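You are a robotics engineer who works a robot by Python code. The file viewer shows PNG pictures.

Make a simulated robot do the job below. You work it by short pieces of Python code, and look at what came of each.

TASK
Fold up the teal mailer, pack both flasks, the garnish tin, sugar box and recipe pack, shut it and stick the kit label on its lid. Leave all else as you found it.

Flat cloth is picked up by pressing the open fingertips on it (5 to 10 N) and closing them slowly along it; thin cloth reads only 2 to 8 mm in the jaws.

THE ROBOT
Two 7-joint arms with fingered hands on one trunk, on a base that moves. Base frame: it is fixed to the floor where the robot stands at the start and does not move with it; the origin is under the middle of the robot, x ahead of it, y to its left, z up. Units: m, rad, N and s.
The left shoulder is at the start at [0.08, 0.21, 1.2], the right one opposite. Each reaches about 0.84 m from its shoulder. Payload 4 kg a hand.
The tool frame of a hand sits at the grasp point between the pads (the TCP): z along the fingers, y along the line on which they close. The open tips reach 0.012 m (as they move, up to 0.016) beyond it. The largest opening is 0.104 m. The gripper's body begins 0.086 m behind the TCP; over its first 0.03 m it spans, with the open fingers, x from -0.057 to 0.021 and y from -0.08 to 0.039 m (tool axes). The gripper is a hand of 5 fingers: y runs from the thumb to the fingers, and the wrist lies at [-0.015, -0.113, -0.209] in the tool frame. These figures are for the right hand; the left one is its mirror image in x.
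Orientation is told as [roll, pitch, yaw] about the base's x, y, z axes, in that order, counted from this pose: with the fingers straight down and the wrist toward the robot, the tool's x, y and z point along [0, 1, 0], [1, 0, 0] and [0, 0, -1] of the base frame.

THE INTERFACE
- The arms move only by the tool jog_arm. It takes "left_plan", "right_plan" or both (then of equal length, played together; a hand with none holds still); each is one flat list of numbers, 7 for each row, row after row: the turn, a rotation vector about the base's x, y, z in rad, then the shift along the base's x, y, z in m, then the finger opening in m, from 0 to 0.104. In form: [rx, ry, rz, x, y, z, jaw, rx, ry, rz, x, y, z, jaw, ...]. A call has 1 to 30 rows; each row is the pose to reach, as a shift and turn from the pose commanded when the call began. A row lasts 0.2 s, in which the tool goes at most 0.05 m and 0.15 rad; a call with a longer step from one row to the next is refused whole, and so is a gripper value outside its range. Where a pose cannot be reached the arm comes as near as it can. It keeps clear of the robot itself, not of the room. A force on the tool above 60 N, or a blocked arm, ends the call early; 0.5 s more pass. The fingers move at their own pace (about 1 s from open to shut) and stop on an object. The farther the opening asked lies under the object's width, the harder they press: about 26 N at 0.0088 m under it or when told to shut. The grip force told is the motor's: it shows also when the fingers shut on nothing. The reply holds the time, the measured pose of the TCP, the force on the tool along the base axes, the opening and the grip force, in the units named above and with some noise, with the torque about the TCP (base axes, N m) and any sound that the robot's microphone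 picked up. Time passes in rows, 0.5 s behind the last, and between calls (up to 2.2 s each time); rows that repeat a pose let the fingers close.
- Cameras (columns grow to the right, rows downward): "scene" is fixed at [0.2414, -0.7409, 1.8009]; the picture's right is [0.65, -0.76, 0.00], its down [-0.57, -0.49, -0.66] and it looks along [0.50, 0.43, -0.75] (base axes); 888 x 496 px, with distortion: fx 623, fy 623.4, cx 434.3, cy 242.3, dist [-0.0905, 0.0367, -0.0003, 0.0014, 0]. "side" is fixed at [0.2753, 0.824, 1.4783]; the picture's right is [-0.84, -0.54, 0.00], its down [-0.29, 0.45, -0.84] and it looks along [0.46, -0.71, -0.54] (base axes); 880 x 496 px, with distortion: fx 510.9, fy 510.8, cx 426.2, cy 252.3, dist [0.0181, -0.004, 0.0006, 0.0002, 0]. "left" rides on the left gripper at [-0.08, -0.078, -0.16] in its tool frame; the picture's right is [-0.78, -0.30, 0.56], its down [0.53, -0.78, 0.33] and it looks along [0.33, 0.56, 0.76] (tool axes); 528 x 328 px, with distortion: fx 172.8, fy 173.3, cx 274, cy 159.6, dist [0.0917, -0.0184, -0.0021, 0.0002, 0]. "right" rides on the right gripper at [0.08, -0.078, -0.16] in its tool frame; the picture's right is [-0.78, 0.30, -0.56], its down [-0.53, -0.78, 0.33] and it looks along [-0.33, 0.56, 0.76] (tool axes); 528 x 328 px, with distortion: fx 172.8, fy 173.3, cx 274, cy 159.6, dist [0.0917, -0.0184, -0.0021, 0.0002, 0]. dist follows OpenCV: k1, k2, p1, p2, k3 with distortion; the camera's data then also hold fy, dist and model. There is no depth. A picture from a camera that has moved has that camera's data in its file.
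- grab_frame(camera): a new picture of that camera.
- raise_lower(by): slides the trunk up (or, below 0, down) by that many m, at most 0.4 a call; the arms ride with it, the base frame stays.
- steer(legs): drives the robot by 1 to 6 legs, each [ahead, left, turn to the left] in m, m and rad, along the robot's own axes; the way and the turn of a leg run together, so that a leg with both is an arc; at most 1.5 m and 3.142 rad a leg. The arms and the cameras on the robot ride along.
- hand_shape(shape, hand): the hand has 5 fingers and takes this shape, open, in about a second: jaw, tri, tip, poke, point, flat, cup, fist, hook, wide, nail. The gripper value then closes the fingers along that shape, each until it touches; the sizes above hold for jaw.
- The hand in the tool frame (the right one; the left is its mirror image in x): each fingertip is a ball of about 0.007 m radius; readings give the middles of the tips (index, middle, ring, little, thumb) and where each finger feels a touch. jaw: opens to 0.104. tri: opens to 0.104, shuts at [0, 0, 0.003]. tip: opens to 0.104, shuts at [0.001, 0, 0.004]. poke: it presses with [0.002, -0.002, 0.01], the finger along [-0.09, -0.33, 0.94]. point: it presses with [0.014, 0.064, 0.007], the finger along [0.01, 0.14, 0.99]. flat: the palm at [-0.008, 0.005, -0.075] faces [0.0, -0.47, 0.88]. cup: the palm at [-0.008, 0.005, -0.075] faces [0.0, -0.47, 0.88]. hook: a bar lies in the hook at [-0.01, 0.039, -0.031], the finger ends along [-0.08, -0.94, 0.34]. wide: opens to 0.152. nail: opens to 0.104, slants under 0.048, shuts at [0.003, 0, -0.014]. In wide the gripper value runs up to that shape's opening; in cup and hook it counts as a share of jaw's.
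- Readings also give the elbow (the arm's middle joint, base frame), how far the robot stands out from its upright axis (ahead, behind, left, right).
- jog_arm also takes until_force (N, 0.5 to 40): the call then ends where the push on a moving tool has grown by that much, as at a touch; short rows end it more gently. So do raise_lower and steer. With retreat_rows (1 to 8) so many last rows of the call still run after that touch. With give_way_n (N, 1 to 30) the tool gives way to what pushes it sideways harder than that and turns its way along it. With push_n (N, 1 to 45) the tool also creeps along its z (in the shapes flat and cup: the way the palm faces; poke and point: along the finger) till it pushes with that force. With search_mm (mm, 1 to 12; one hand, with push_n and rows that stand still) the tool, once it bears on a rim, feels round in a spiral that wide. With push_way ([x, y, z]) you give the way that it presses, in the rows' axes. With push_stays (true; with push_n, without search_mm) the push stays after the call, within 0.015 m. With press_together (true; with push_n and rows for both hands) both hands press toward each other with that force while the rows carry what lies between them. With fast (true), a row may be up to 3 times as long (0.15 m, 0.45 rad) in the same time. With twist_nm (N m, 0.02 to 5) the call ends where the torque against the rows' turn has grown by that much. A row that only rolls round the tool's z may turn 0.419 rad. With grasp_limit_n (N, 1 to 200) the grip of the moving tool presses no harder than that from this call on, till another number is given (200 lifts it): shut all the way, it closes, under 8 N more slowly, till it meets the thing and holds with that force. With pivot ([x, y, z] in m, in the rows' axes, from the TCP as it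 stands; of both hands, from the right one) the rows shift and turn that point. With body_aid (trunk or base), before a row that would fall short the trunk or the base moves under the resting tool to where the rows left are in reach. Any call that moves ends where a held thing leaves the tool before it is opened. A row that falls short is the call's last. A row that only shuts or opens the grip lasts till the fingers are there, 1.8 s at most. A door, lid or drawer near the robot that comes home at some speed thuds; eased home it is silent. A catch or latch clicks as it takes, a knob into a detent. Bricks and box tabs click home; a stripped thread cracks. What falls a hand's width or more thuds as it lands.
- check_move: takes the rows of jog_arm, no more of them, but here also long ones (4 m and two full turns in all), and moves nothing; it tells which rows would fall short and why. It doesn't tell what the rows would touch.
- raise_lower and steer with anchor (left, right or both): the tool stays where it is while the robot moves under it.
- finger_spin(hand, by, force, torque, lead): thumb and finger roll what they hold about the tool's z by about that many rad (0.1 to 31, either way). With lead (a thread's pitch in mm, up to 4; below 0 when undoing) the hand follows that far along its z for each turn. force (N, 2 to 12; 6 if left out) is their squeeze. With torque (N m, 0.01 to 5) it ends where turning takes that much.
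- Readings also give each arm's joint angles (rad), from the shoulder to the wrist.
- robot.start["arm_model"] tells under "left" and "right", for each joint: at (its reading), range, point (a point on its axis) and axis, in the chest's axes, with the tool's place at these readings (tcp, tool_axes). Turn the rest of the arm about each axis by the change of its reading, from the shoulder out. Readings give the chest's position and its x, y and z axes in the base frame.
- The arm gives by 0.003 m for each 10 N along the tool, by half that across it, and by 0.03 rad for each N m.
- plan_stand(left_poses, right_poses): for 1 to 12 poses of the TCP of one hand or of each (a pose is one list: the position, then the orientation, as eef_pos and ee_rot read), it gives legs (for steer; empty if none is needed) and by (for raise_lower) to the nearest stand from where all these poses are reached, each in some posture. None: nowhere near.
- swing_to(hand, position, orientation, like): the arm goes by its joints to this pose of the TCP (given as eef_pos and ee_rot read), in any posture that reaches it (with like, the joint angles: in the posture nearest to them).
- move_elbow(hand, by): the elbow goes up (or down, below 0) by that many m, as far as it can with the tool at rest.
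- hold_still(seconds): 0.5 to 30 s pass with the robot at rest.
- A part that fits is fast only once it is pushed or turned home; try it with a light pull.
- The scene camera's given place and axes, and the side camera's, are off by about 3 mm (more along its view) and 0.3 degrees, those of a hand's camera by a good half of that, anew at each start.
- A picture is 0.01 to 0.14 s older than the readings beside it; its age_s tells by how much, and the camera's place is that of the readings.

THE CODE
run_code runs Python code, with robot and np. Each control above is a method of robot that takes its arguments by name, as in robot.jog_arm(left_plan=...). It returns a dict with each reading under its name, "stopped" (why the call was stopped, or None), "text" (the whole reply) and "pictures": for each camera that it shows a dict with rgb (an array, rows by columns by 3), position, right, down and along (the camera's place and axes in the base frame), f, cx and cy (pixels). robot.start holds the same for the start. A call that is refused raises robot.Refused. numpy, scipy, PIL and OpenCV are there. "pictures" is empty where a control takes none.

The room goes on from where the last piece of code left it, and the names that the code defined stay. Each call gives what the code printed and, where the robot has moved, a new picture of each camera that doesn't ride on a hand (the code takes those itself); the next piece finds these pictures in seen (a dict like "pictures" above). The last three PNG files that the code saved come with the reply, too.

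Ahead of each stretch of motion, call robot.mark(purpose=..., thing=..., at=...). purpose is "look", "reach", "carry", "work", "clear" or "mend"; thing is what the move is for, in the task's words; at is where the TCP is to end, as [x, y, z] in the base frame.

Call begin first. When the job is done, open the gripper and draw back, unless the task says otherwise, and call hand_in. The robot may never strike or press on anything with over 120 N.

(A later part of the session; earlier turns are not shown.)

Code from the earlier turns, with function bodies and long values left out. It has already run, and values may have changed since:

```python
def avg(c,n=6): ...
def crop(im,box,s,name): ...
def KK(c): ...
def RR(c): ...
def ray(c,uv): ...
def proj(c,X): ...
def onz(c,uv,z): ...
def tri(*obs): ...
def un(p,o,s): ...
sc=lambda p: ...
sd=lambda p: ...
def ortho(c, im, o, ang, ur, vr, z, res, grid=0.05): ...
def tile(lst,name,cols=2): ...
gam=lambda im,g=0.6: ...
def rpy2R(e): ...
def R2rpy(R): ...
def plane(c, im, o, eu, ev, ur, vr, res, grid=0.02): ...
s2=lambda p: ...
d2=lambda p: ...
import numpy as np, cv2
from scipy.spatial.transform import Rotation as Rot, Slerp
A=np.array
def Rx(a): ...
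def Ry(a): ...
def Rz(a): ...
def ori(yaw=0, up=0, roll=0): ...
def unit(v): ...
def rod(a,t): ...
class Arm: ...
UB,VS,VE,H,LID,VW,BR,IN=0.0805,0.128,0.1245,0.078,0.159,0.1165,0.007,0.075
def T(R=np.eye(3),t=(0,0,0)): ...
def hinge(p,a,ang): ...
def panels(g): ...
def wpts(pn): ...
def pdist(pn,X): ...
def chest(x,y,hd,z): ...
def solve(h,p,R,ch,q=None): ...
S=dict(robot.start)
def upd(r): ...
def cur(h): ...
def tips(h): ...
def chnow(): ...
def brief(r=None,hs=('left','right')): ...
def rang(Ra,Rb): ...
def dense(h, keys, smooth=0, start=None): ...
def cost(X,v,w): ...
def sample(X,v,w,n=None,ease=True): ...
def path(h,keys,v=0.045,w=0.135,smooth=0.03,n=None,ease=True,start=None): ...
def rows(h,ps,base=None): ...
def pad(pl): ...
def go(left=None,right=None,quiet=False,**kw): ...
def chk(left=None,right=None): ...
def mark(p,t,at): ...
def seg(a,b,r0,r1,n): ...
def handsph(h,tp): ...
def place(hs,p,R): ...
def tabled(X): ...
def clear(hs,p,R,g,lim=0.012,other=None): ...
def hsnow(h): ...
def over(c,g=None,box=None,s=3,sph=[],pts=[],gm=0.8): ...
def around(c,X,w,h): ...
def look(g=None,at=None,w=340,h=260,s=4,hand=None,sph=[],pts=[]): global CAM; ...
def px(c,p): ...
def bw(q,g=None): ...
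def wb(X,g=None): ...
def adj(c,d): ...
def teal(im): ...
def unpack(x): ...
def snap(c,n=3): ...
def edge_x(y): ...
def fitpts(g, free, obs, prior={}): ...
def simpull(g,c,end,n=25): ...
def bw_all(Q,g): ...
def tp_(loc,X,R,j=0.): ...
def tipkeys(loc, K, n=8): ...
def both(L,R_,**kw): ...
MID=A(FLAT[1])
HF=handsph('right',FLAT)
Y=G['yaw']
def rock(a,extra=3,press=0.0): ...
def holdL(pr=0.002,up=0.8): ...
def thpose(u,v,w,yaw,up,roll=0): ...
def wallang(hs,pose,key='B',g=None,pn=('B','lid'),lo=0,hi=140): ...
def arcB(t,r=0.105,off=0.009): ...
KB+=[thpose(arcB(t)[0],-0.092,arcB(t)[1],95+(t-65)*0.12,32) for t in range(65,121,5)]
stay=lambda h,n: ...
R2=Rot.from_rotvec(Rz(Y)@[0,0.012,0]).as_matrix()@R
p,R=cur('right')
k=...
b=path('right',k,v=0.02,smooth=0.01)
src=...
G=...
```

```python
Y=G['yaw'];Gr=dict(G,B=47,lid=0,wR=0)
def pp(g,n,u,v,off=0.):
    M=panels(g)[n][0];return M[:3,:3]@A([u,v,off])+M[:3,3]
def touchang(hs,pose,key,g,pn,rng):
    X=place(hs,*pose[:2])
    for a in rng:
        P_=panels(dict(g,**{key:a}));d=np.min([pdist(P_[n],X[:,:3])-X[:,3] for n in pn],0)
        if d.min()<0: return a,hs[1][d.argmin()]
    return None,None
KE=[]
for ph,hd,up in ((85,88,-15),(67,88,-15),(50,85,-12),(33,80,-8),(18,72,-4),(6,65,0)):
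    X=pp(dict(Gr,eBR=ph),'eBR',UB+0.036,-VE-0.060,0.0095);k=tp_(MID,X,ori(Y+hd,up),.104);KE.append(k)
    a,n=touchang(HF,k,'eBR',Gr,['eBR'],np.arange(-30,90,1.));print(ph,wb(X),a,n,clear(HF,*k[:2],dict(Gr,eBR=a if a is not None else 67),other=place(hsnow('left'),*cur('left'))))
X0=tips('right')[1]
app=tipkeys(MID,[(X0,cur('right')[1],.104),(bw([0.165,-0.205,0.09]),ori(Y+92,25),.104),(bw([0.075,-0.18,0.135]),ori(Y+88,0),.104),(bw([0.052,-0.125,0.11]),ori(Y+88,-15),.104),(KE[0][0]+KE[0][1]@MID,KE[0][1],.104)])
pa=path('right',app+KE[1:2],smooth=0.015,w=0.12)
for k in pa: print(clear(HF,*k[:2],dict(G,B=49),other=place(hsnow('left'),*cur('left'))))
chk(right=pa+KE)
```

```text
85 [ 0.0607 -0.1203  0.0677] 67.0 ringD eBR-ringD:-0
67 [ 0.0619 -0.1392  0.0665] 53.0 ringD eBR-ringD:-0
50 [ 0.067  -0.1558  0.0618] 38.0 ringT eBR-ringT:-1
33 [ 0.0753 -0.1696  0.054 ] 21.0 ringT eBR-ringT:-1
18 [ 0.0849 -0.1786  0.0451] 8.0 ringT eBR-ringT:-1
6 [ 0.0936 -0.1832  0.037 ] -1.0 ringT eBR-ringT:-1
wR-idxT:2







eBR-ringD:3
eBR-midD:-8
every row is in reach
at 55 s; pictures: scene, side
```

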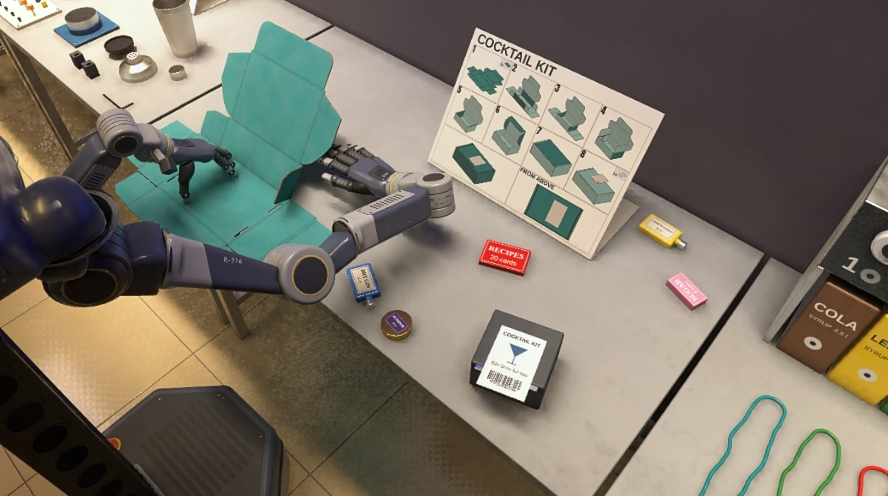

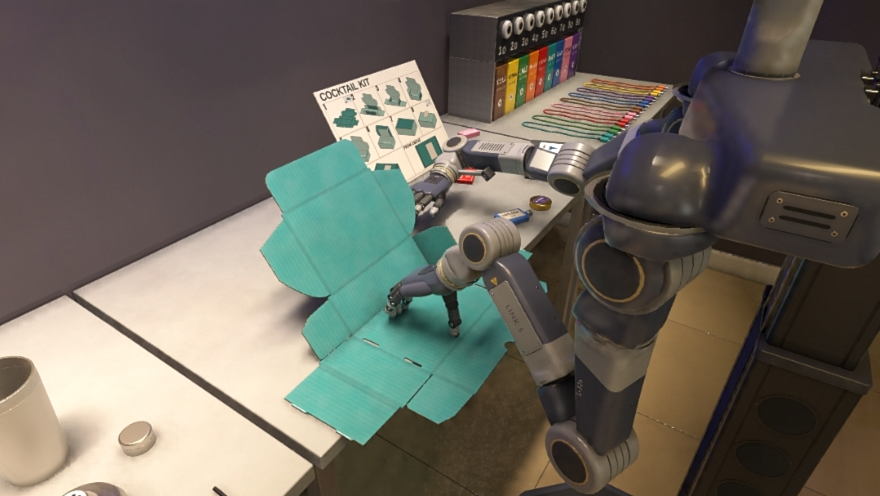

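```python
last=tp_(MID,pp(dict(Gr,eBR=3),'eBR',UB+0.036,-VE-0.060,0.005),ori(Y+63,0),.104)
pa=path('right',app,smooth=0.015,w=0.125)
pe=path('right',KE[1:]+[last],v=0.013,w=0.08,smooth=0.004,start=pa[-1])
mark('mend','teal mailer',last[0])
r=go(right=pa+pe)
print(wb(tips('right')))
look(dict(Gr,eBR=0),at=bw([.08,-.1,.05]),w=300,h=220,s=3.5,hand='right')
```

```text
t 59.9 stopped: None
  left [0.6513, 0.2333, 0.8933] [0.0, -0.028, -0.059] F [0.5, 0.9, 24.3] T [0.06, 0.02, -0.2] op 0.0941 g 0.1
  right [0.7031, -0.0657, 0.8936] [-0.002, -0.001, 1.094] F [-0.2, -0.9, 0.4] T [-0.01, -0.04, 0.02] op 0.0 g 0.0
  > left_still pressing with: 24
  > left_touch: [-, [0.0091, 0.0622, 0.0122], -, -, [-0.005, -0.0625, 0.0081]]
  > right joints allow a turn about the tool's z of: [1.92, -2.618]
[[ 0.0759 -0.1805  0.0358]
 [ 0.1013 -0.1828  0.0312]
 [ 0.1164 -0.1992  0.0366]
 [ 0.1263 -0.2296  0.0487]
 [ 0.0331 -0.2038  0.0598]]
at 63 s; pictures: scene, side, a.png, b.png, c.png
```

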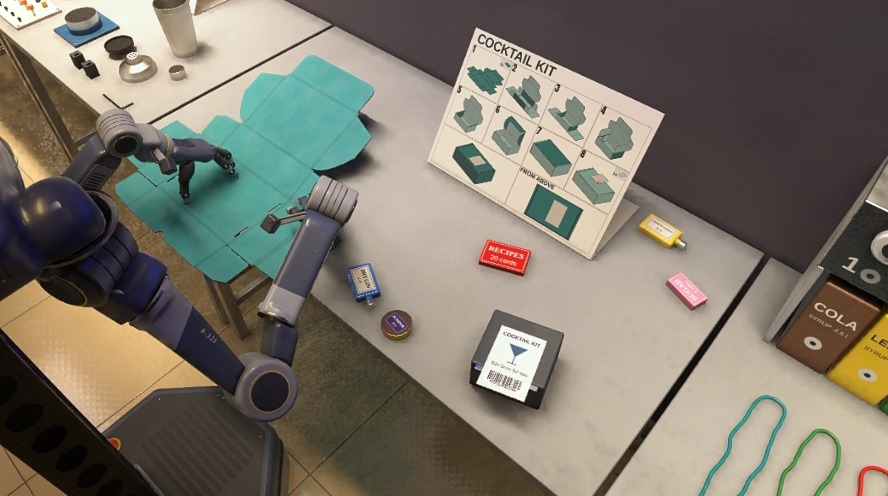

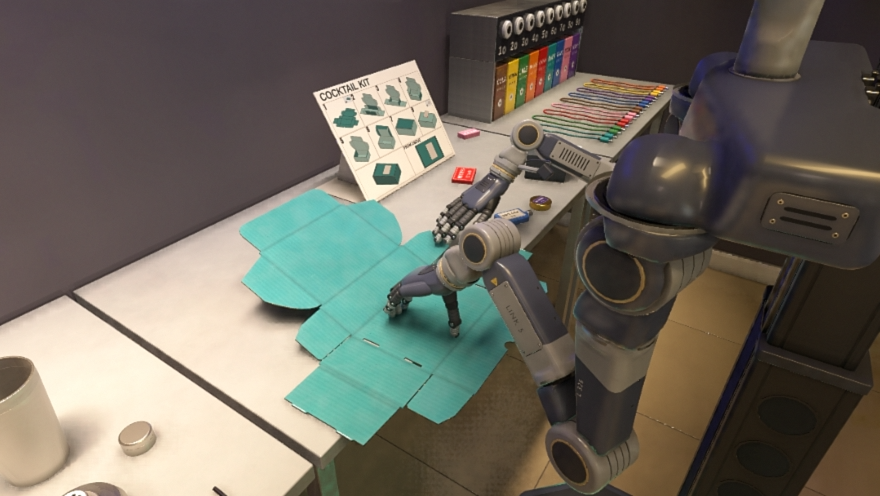

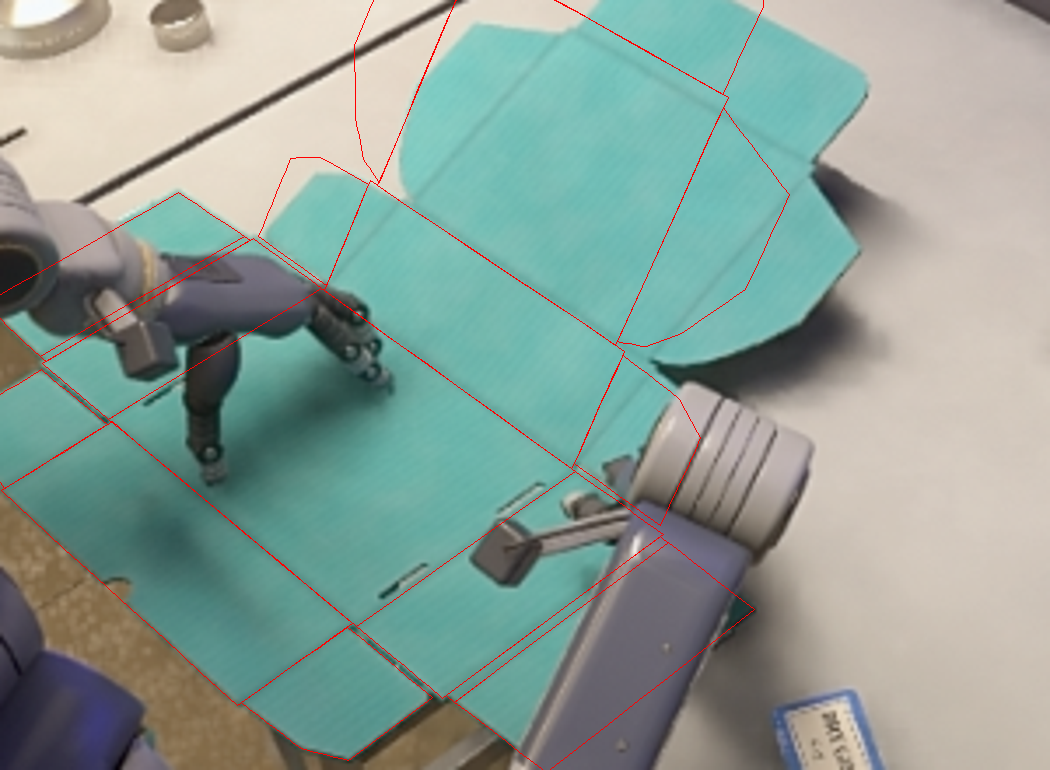

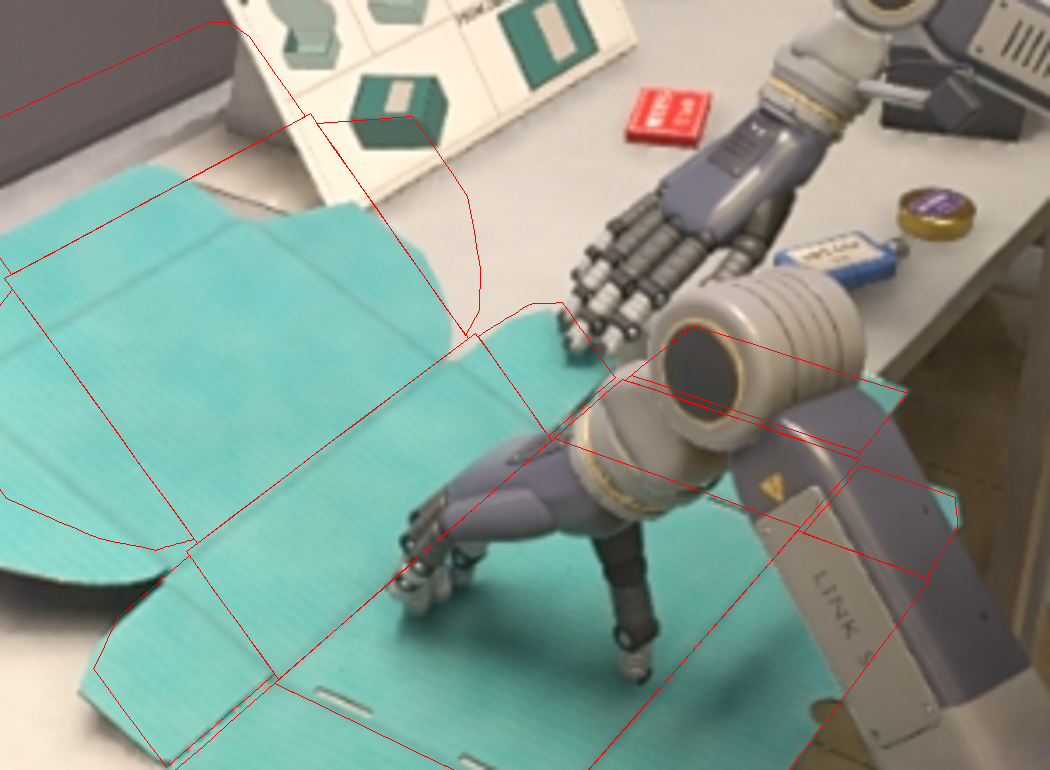

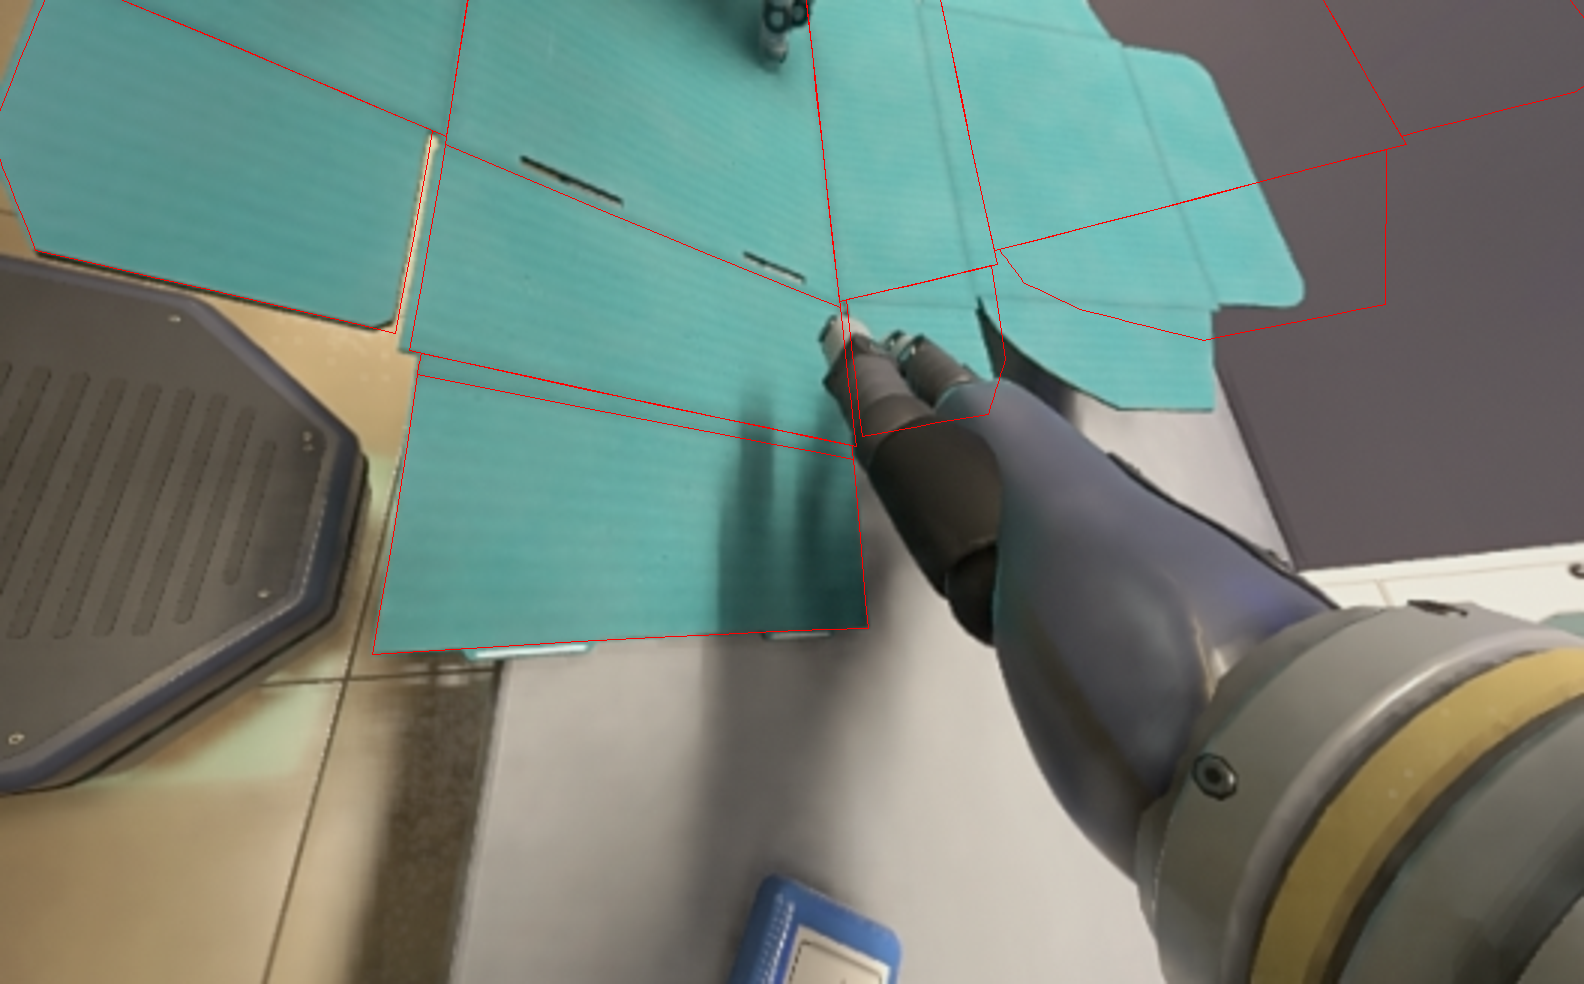

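```python
G=fitpts(dict(G,B=25,eBR=5,lid=0,wR=0),['x','y','yaw','B','lid','eBR','wR'],[('iL',(.0755,.288),'scene',(178,191)),('wR',(.287,-.186),'scene',(860,249)),('wL',(.287,.186),'scene',(475,23)),('eBL',(.141,.2015),'scene',(316,175)),('bot',(.044,-.121),'scene',(521,498)),('bot',(-.044,-.121),'scene',(403,581)),
 ('wR',(.287,-.186),'side',(355,202)),('eBL',(.141,.2015),'side',(79,691)),('bot',(.044,.121),'side',(343,701)),('eBR',(.153,-.176),'side',(520,314)),('iR',(.0755,-.288),'right',(868,627)),('wR',(.287,-.186),'right',(1214,410)),('lid',(.159,-.1165),'right',(979,298))])
a0=snap('scene',6);b0=snap('right',6)
r=upd(robot.hold_still(seconds=3));brief(r)
a1=snap('scene',6);b1=snap('right',6)
print([proj(a1,pp(G,'wR',.287,-.186))])
d=np.abs(a1['rgb'].astype(int)-a0['rgb']).sum(2);print(d[40:200,230:400].max())
tile([(over(a0,None,(230,40,400,220),4),None,1),(over(a1,G,(230,40,400,220),4),None,1),(over(snap('side',6),G,(380,190,500,280),6),None,1),(over(snap('left',6),G,(260,0,528,200),2.6),None,1)],'a.png')
```

```text
{'x': 0.6616, 'y': 0.206, 'yaw': -0.3846, 'B': 23.0821, 'lid': -1.9431, 'eBR': 19.3558, 'wR': 1.8158} res [0.5 0.6 0.5 0.6 0.4 0.9 0.6 0.4 0.5 2.3 0.5 1.3 1. ]
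t 70.5 stopped: None
  left [0.6516, 0.2334, 0.893] [-0.002, -0.024, -0.057] F [1.8, -0.4, 25.0] T [0.06, 0.11, -0.18] op 0.0941 g 0.0
  right [0.7032, -0.0654, 0.8934] [-0.002, -0.001, 1.094] F [0.0, 0.2, 0.8] T [0.05, -0.01, -0.01] op 0.0 g 0.0
  > left_mean force: [1.8, 0.99, 24.02]
  > left_still pressing with: 24
  > left_touch: [-, [0.0097, 0.0618, 0.012], -, -, [-0.0035, -0.0626, 0.0075]]
  > right_mean force: [-0.27, -0.14, 0.14]
[array([[371.6776, 137.3238]])]
94
at 76 s; pictures: scene, side, a.png
```

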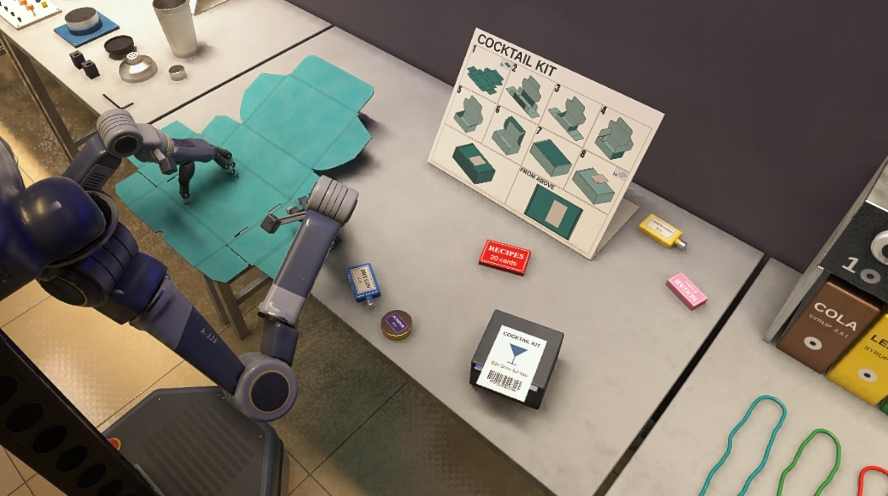

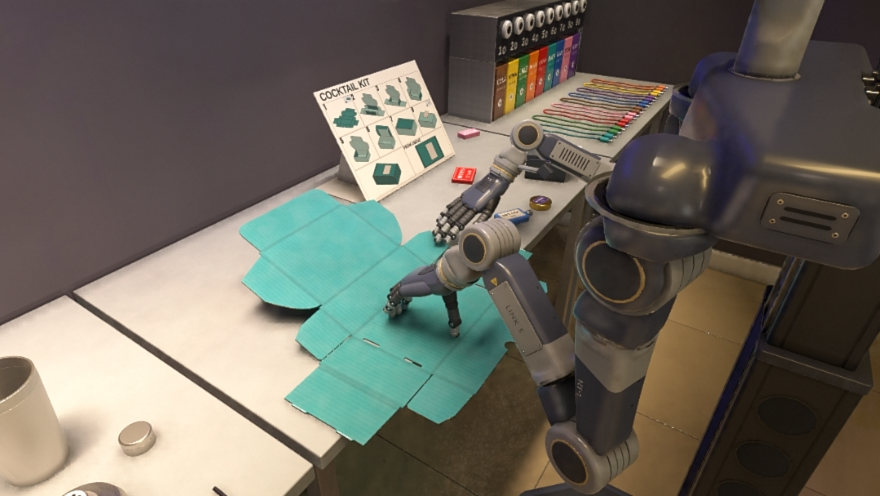

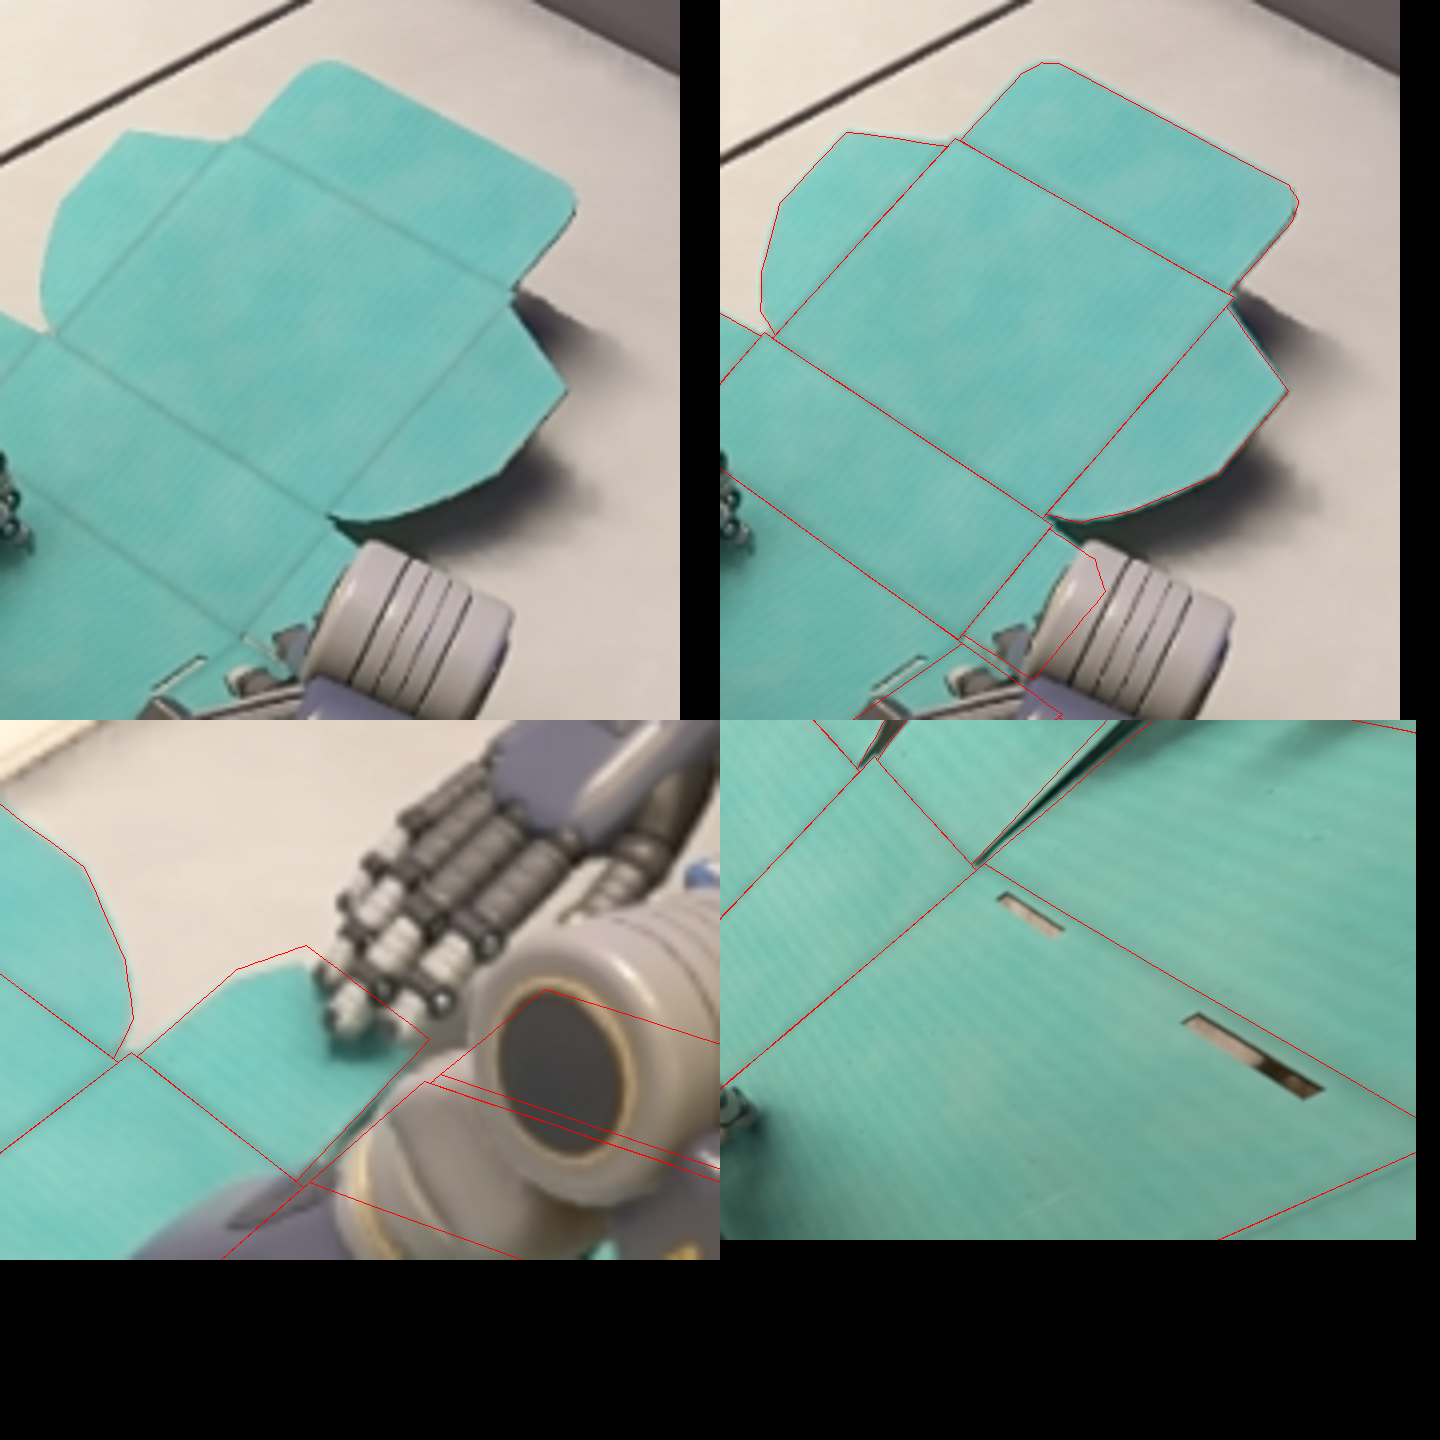

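```python
G.update(eBR=11,wR=0,lid=-2);Y=G['yaw']
JSH=A([[0.006,0.007,0.004],[-0.011,0.007,0.004],[-0.027,0.008,0],[-0.042,0.01,-0.012],[0,-0.008,0.003]]);JOP=A([[0.006,0.059,0.003],[-0.011,0.059,0.004],[-0.028,0.06,0],[-0.043,0.057,-0.019],[0,-0.06,0.002]])
def jawtips(h,j): t=JSH+(JOP-JSH)*j/0.104;return t*(A([-1,1,1]) if h=='left' else 1)
def HJ(h,j): return handsph(h,jawtips(h,j))
hold2=tp_(jawtips('left',0)[4],bw([0.012,-0.02,0.009]),ori(Y-10,45),0.0)
def kb(t,r,v,hd,up): u,w=arcB(t,r);return thpose(u,v,w,hd,up)
KB=[thpose(0.178,-0.25,0.022,90,26),thpose(0.178,-0.16,0.020,90,27),thpose(0.178,-0.085,0.020,90,28),kb(30,.108,-.07,91,30)]+[kb(t,.108,-.055,92+min(10,(t-35)*.2),32) for t in range(35,131,5)]
for k in KB:
    a=wallang(HF,k) or 0;a=max(a,23);g=dict(G,B=a,lid=0 if a<25 else 0)
    print(a,clear(HF,*k[:2],g),'|',clear(HJ('left',0),*hold2[:2],dict(g,B=a-2,lid=8),other=place(HF,*k[:2])))
for nm,ch in (('now',chest(0.249,0.128,0,1.2)),('turn',chest(0.27,0.128,14,1.2))):
    q=A(S['right_joint angles'])
    for k in KB[:3]+KB[4::5]:
        q,e,el=solve('right',k[0],k[1],ch,q);print(nm,q.round(2),round(e,3),el.round(2))
    q,e,el=solve('left',hold2[0],hold2[1],ch,A(S['left_joint angles']));print(nm,'L',q.round(2),round(e,3),el.round(2))
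```

```text
23 table-thP:12 | bot-thT:-0 table-thT:3
23 wR-idxP:12 table-thP:9 | bot-thT:-0 table-thT:3
23 lid-palm:8 wR-palm:-1 table-thP:9 | bot-thT:-0 table-thT:3
32.0 lid-palm:1 wR-flange:-0 | bot-thT:-0 table-thT:3
35.0 lid-thT:0 wR-flange:-5 | bot-thT:-0 table-thT:3
40.0 lid-thT:-0 wR-flange:0 | bot-thT:-0 table-thT:3
45.0 lid-thT:0 wR-flange:6 | bot-thT:-0 table-thT:3
50.0 lid-thT:0 | bot-thT:-0 table-thT:3
55.0 lid-thT:0 | bot-thT:-0 table-thT:3
60.0 lid-thT:0 | bot-thT:-0 table-thT:3
65.0 lid-thT:-0 | bot-thT:-0 table-thT:3
70.0 lid-thT:0 | bot-thT:-0 table-thT:3
75.0 lid-thT:0 | bot-thT:-0 table-thT:3
80.0 lid-thT:-0 | bot-thT:-0 table-thT:3
85.0 lid-thT:-0 | bot-thT:-0 table-thT:3
90.0 lid-thT:-0 | bot-thT:-0 table-thT:3
95.0 lid-thT:0 | bot-thT:-0 table-thT:3
100.0 lid-thT:0 | bot-thT:-0 table-thT:3
105.0 lid-thT:-0 | bot-thT:-0 table-thT:3
110.0 lid-thT:0 | bot-thT:-0 table-thT:3
115.0 lid-thT:0 | bot-thT:-0 table-thT:3
120.0 lid-thT:0 | bot-thT:-0 table-thT:3
125.0 lid-thT:-0 | bot-thT:-0 B-ringP:8 lid-ringP:5 table-thT:3
130.0 lid-thT:-0 | bot-thT:-0 B-ringP:2 lid-litP:-3 table-thT:3
now [ 0.18  1.39 -0.62  0.05  1.66 -1.68 -2.28] 0.217 [ 0.61 -0.14  1.13]
now [ 0.12  1.31 -0.37  0.05  1.48 -1.53 -2.11] 0.142 [ 0.61 -0.12  1.1 ]
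now [ 0.02  1.27 -0.2   0.05  1.38 -1.42 -2.03] 0.114 [ 0.61 -0.09  1.09]
now [-0.01  1.28 -0.08  0.05  1.32 -1.44 -1.99] 0.093 [ 0.61 -0.08  1.1 ]
now [ 0.02  1.11 -0.22  0.29  1.4  -1.57 -1.76] 0.0 [ 0.59 -0.09  1.05]
now [ 0.13  1.   -0.53  0.62  1.64 -1.6  -1.6 ] 0.0 [ 0.57 -0.12  1.02]
now [ 0.31  0.87 -0.78  0.95  1.77 -1.51 -1.47] 0.0 [ 0.53 -0.16  1.  ]
now L [-0.08 -0.45 -0.37  2.02 -1.1  -0.29  0.96] 0.0 [0.18 0.36 0.94]
turn [ 0.77  1.05 -0.77  0.33  1.71 -1.7  -1.94] 0.0 [ 0.61 -0.2   1.04]
turn [ 0.71  0.92 -0.76  0.59  1.7  -1.54 -1.76] 0.0 [ 0.59 -0.17  1.01]
turn [ 0.59  0.85 -0.7   0.68  1.66 -1.43 -1.67] 0.0 [ 0.59 -0.14  0.99]
turn [ 0.52  0.86 -0.65  0.72  1.69 -1.44 -1.62] 0.0 [ 0.6  -0.13  0.99]
turn [ 0.61  0.86 -0.77  0.9   1.76 -1.49 -1.51] 0.0 [ 0.59 -0.15  0.99]
turn [ 0.71  0.84 -0.92  1.08  1.83 -1.5  -1.44] 0.0 [ 0.58 -0.17  0.99]
turn [ 0.87  0.75 -1.05  1.32  1.82 -1.45 -1.37] 0.0 [ 0.55 -0.19  0.98]
turn L [-0.3  -0.31 -0.42  1.94 -0.97 -0.34  0.86] 0.0 [0.19 0.37 0.92]
at 76 s; pictures: none, as the robot has not moved
```

```python
p,R=cur('left');X0=tips('right')[1]
Lk=[(p+[0,0,0.02],R,0.10),((p+hold2[0])/2+[0,0,0.032],ori(Y-5,20),0.05),(hold2[0]+[0,0,0.012],hold2[1],0.0)]
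Rk=tipkeys(MID,[(X0,cur('right')[1],.104),(X0+[0,-0.02,0.022],ori(66,2),.104),(bw([0.17,-0.245,0.05]),ori(80,20),.104)])
a,b=both(Lk,Rk,smooth=0.01,w=0.12)
for k,k2 in zip(a,b): print(clear(HJ('left',k[2]),*k[:2],G),'|',clear(HF,*k2[:2],G))
if chk(left=a,right=b):
    mark('reach','teal mailer',hold2[0])
    go(left=a,right=b)
    r=upd(robot.steer(legs=[[0.022,0,0.244]],anchor='both'));brief(r);print(S['robot x, y, heading'],S['chest position'],S['left_fingertips'],S['left_elbow'],S['right_elbow'])
```

```text
| eBR-ringT:5
 | 
 | 
 | 
 | 
 | 
 | 
bot-thT:12 | 
every row is in reach
t 80.3 stopped: None
  left [0.6722, 0.1844, 0.8988] [0.002, -0.767, -0.182] F [-1.2, -0.4, 1.4] T [0.01, 0.03, 0.02] op 0.0 g 0.0
  right [0.8032, -0.13, 0.876] [0.004, -0.346, 1.391] F [-1.0, -0.4, -0.6] T [0.01, 0.0, -0.03] op 0.0 g 0.0
  > left_touch: [-, -, -, -, [-0.0032, -0.0071, 0.0083]]
  > left joints allow a turn about the tool's z of: [1.222, -1.745]
  > right joints allow a turn about the tool's z of: [4.538, -0.873]
t 82.8 stopped: None
  left [0.6745, 0.1852, 0.898] [0.002, -0.765, -0.177] F [0.4, -0.3, 0.2] T [-0.03, 0.0, -0.01] op 0.0 g 26.3
  right [0.8046, -0.129, 0.8761] [0.003, -0.348, 1.393] F [-0.8, 0.2, 0.8] T [0.01, -0.02, -0.01] op 0.0 g 0.0
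[0.2678, 0.1311, 0.243] [0.2723, 0.132, 1.1984] [[-0.0059, 0.0039, 0.0039], [0.0115, 0.0006, 0.003], [0.0271, 0.0044, 0.0006], [0.0421, 0.0055, -0.012], [0.0009, -0.0006, 0.0005]] [0.1889, 0.3744, 0.9215] [0.4963, -0.2408, 0.9883]
at 83 s; pictures: scene, side
```

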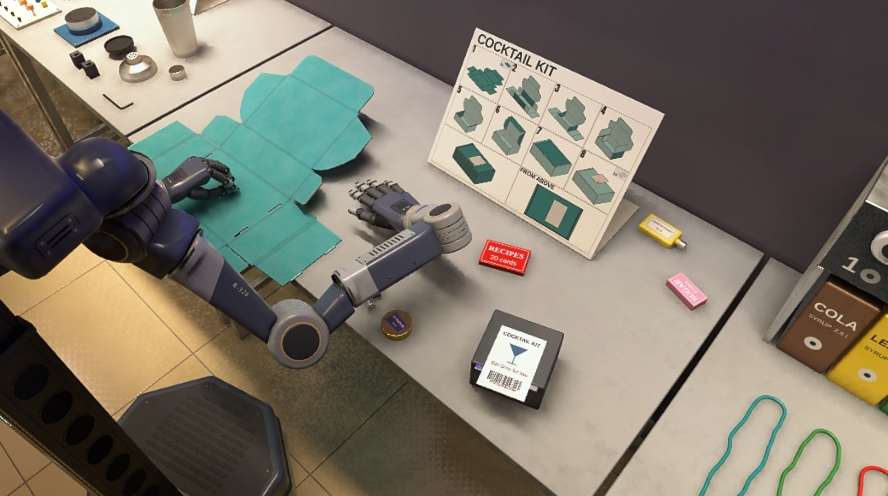

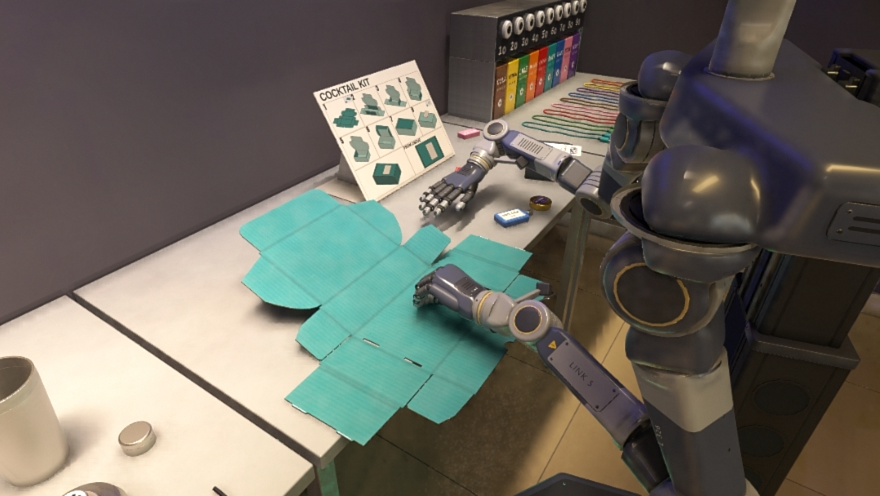

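```python
look(dict(G,eBR=35),at=bw([.1,-.1,.03]),w=200,h=150,s=5,hand='right')
```

```text
at 83 s; pictures: a.png, b.png, c.png
```

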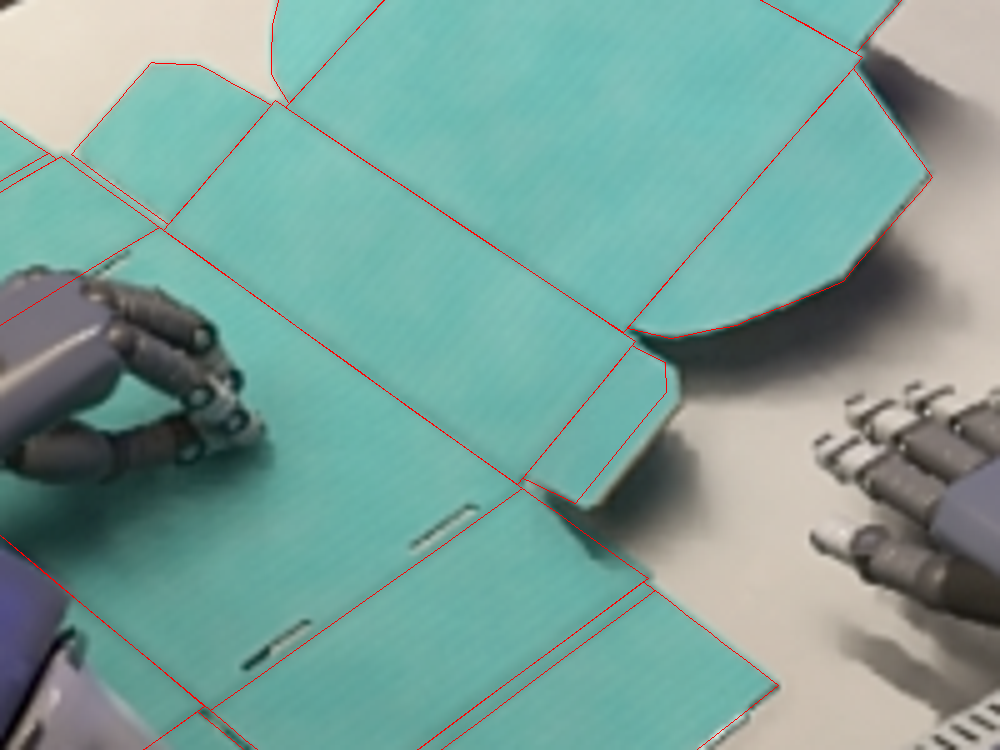

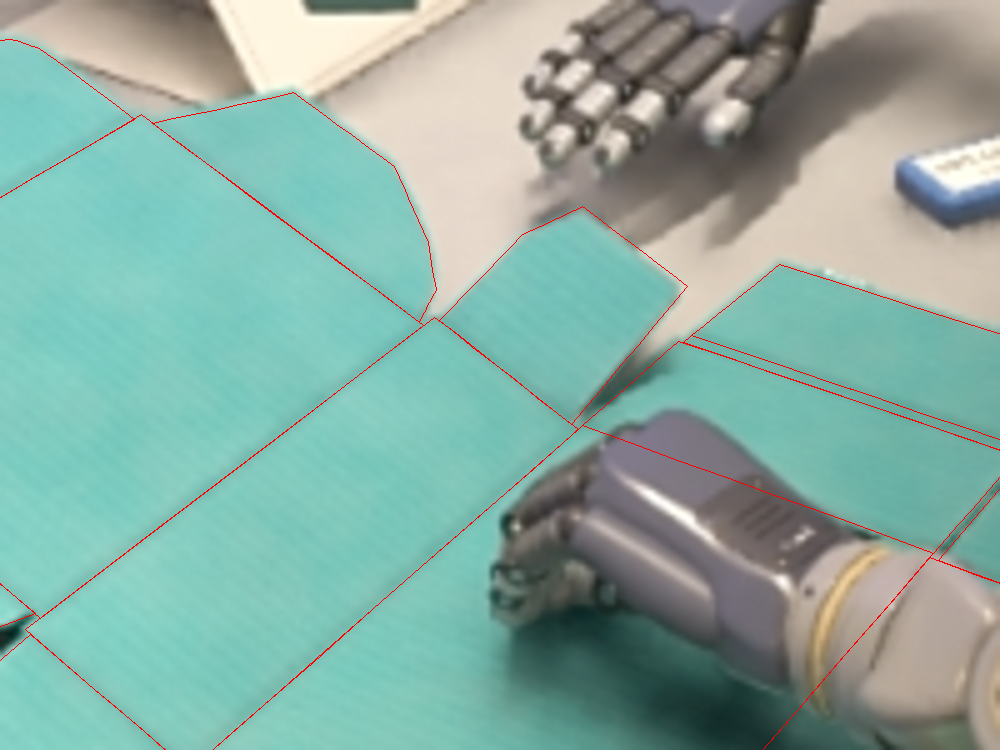

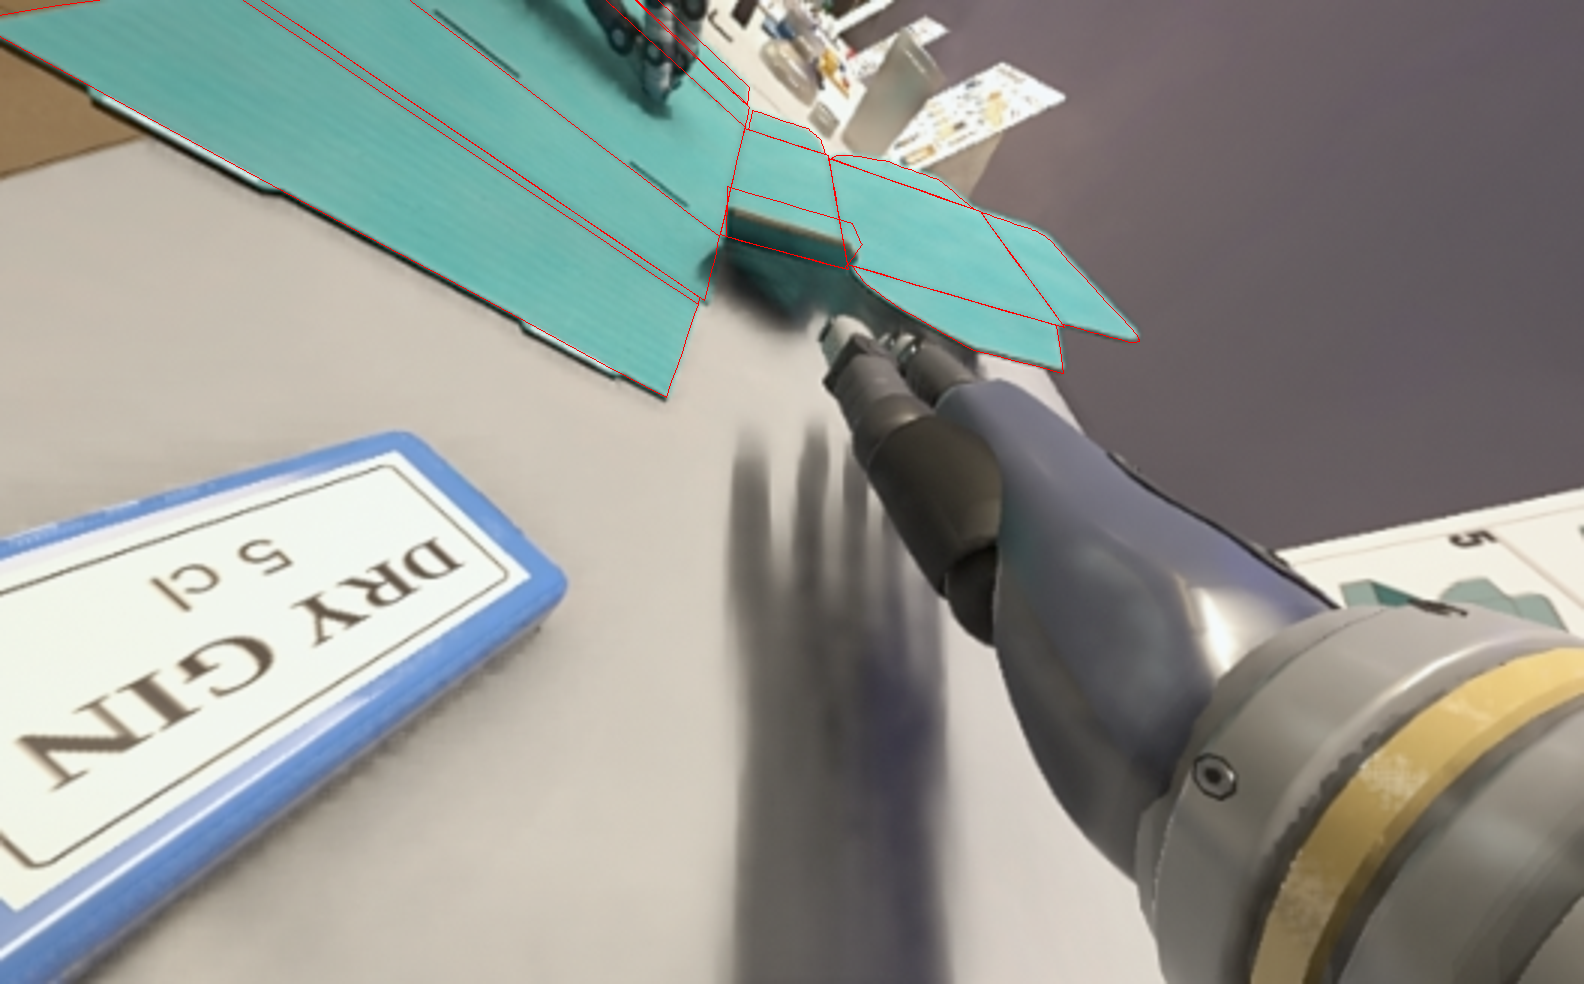

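```python
G.update(eBR=29,B=23.5)
p,R=cur('left');mark('work','teal mailer',kb(110,.108,-.055,102,32)[0])
r=go(left=[(p-[0,0,0.003],R,0),(p-[0,0,0.006],R,0),(p-[0,0,0.008],R,0),(p-[0,0,0.008],R,0)],push_n=15,push_way=[0,0,-1],push_stays=True)
KB=[thpose(0.178,-0.25,0.022,90,26),thpose(0.178,-0.16,0.020,90,27),thpose(0.178,-0.115,0.020,90,28),kb(30,.11,-.098,91,30),kb(40,.11,-.085,93,32),kb(50,.11,-.068,95,32)]+[kb(t,.11,-.058,92+min(10,(t-35)*.2),32) for t in range(60,111,5)]
b1=path('right',KB[:3],v=0.035,smooth=0.01);b2=path('right',KB[3:13],v=0.016,w=0.06,smooth=0.008,start=KB[2])
if chk(right=b1+b2):
    r=go(right=b1+b2+[b2[-1]]*2)
    print(wb(tips('right')),wb(tips('left')))
    look(dict(G,B=88,lid=6),at=bw([.05,0,.12]),w=400,h=320,s=3,hand='right')
```

```text
t 84.1 stopped: None
  left [0.6718, 0.1863, 0.8904] [0.011, -0.783, -0.182] F [-3.2, 2.0, 17.1] T [0.18, -0.18, 0.08] op 0.0 g 4.9
  right [0.8024, -0.1288, 0.876] [0.003, -0.348, 1.393] F [0.6, 1.1, 0.4] T [0.01, 0.01, -0.01] op 0.0 g 0.1
  > left_still pressing with: 15
  > left_touch: [-, [0.0123, 0.0017, 0.0082], -, -, -]
  > left joints allow a turn about the tool's z of: [0.0, -5.236]
every row is in reach
t 89.0 stopped: None
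  left [0.672, 0.1863, 0.8908] [0.008, -0.784, -0.182] F [-4.0, 1.8, 17.1] T [0.14, -0.13, 0.07] op 0.0 g 5.0
  right [0.7964, 0.1331, 0.9246] [0.005, -0.556, 1.769] F [1.2, 0.3, 0.3] T [-0.06, 0.13, -0.01] op 0.0 g 0.1
  > left_mean force: [-4.28, 0.75, 16.1]
  > left_still pressing with: 15
  > left_touch: [-, [0.0119, 0.002, 0.0081], -, -, -]
  > right_mean force: [1.85, 0.76, -0.49]
  > right_touch: [-, -, -, -, [0.0474, 0.0634, -0.0491]]
  > right joints allow a turn about the tool's z of: [4.014, -1.745]
[[ 0.1092 -0.0068  0.1139]
 [ 0.1303  0.0083  0.1148]
 [ 0.1527  0.0035  0.1152]
 [ 0.1801 -0.017   0.1134]
 [ 0.092  -0.0571  0.1144]] [[ 0.0143 -0.0273  0.008 ]
 [ 0.018  -0.01    0.0092]
 [ 0.0159  0.0066  0.0091]
 [ 0.01    0.0233  0.0191]
 [ 0.0114 -0.018   0.0098]]
at 89 s; pictures: scene, side, a.png, b.png, c.png
```

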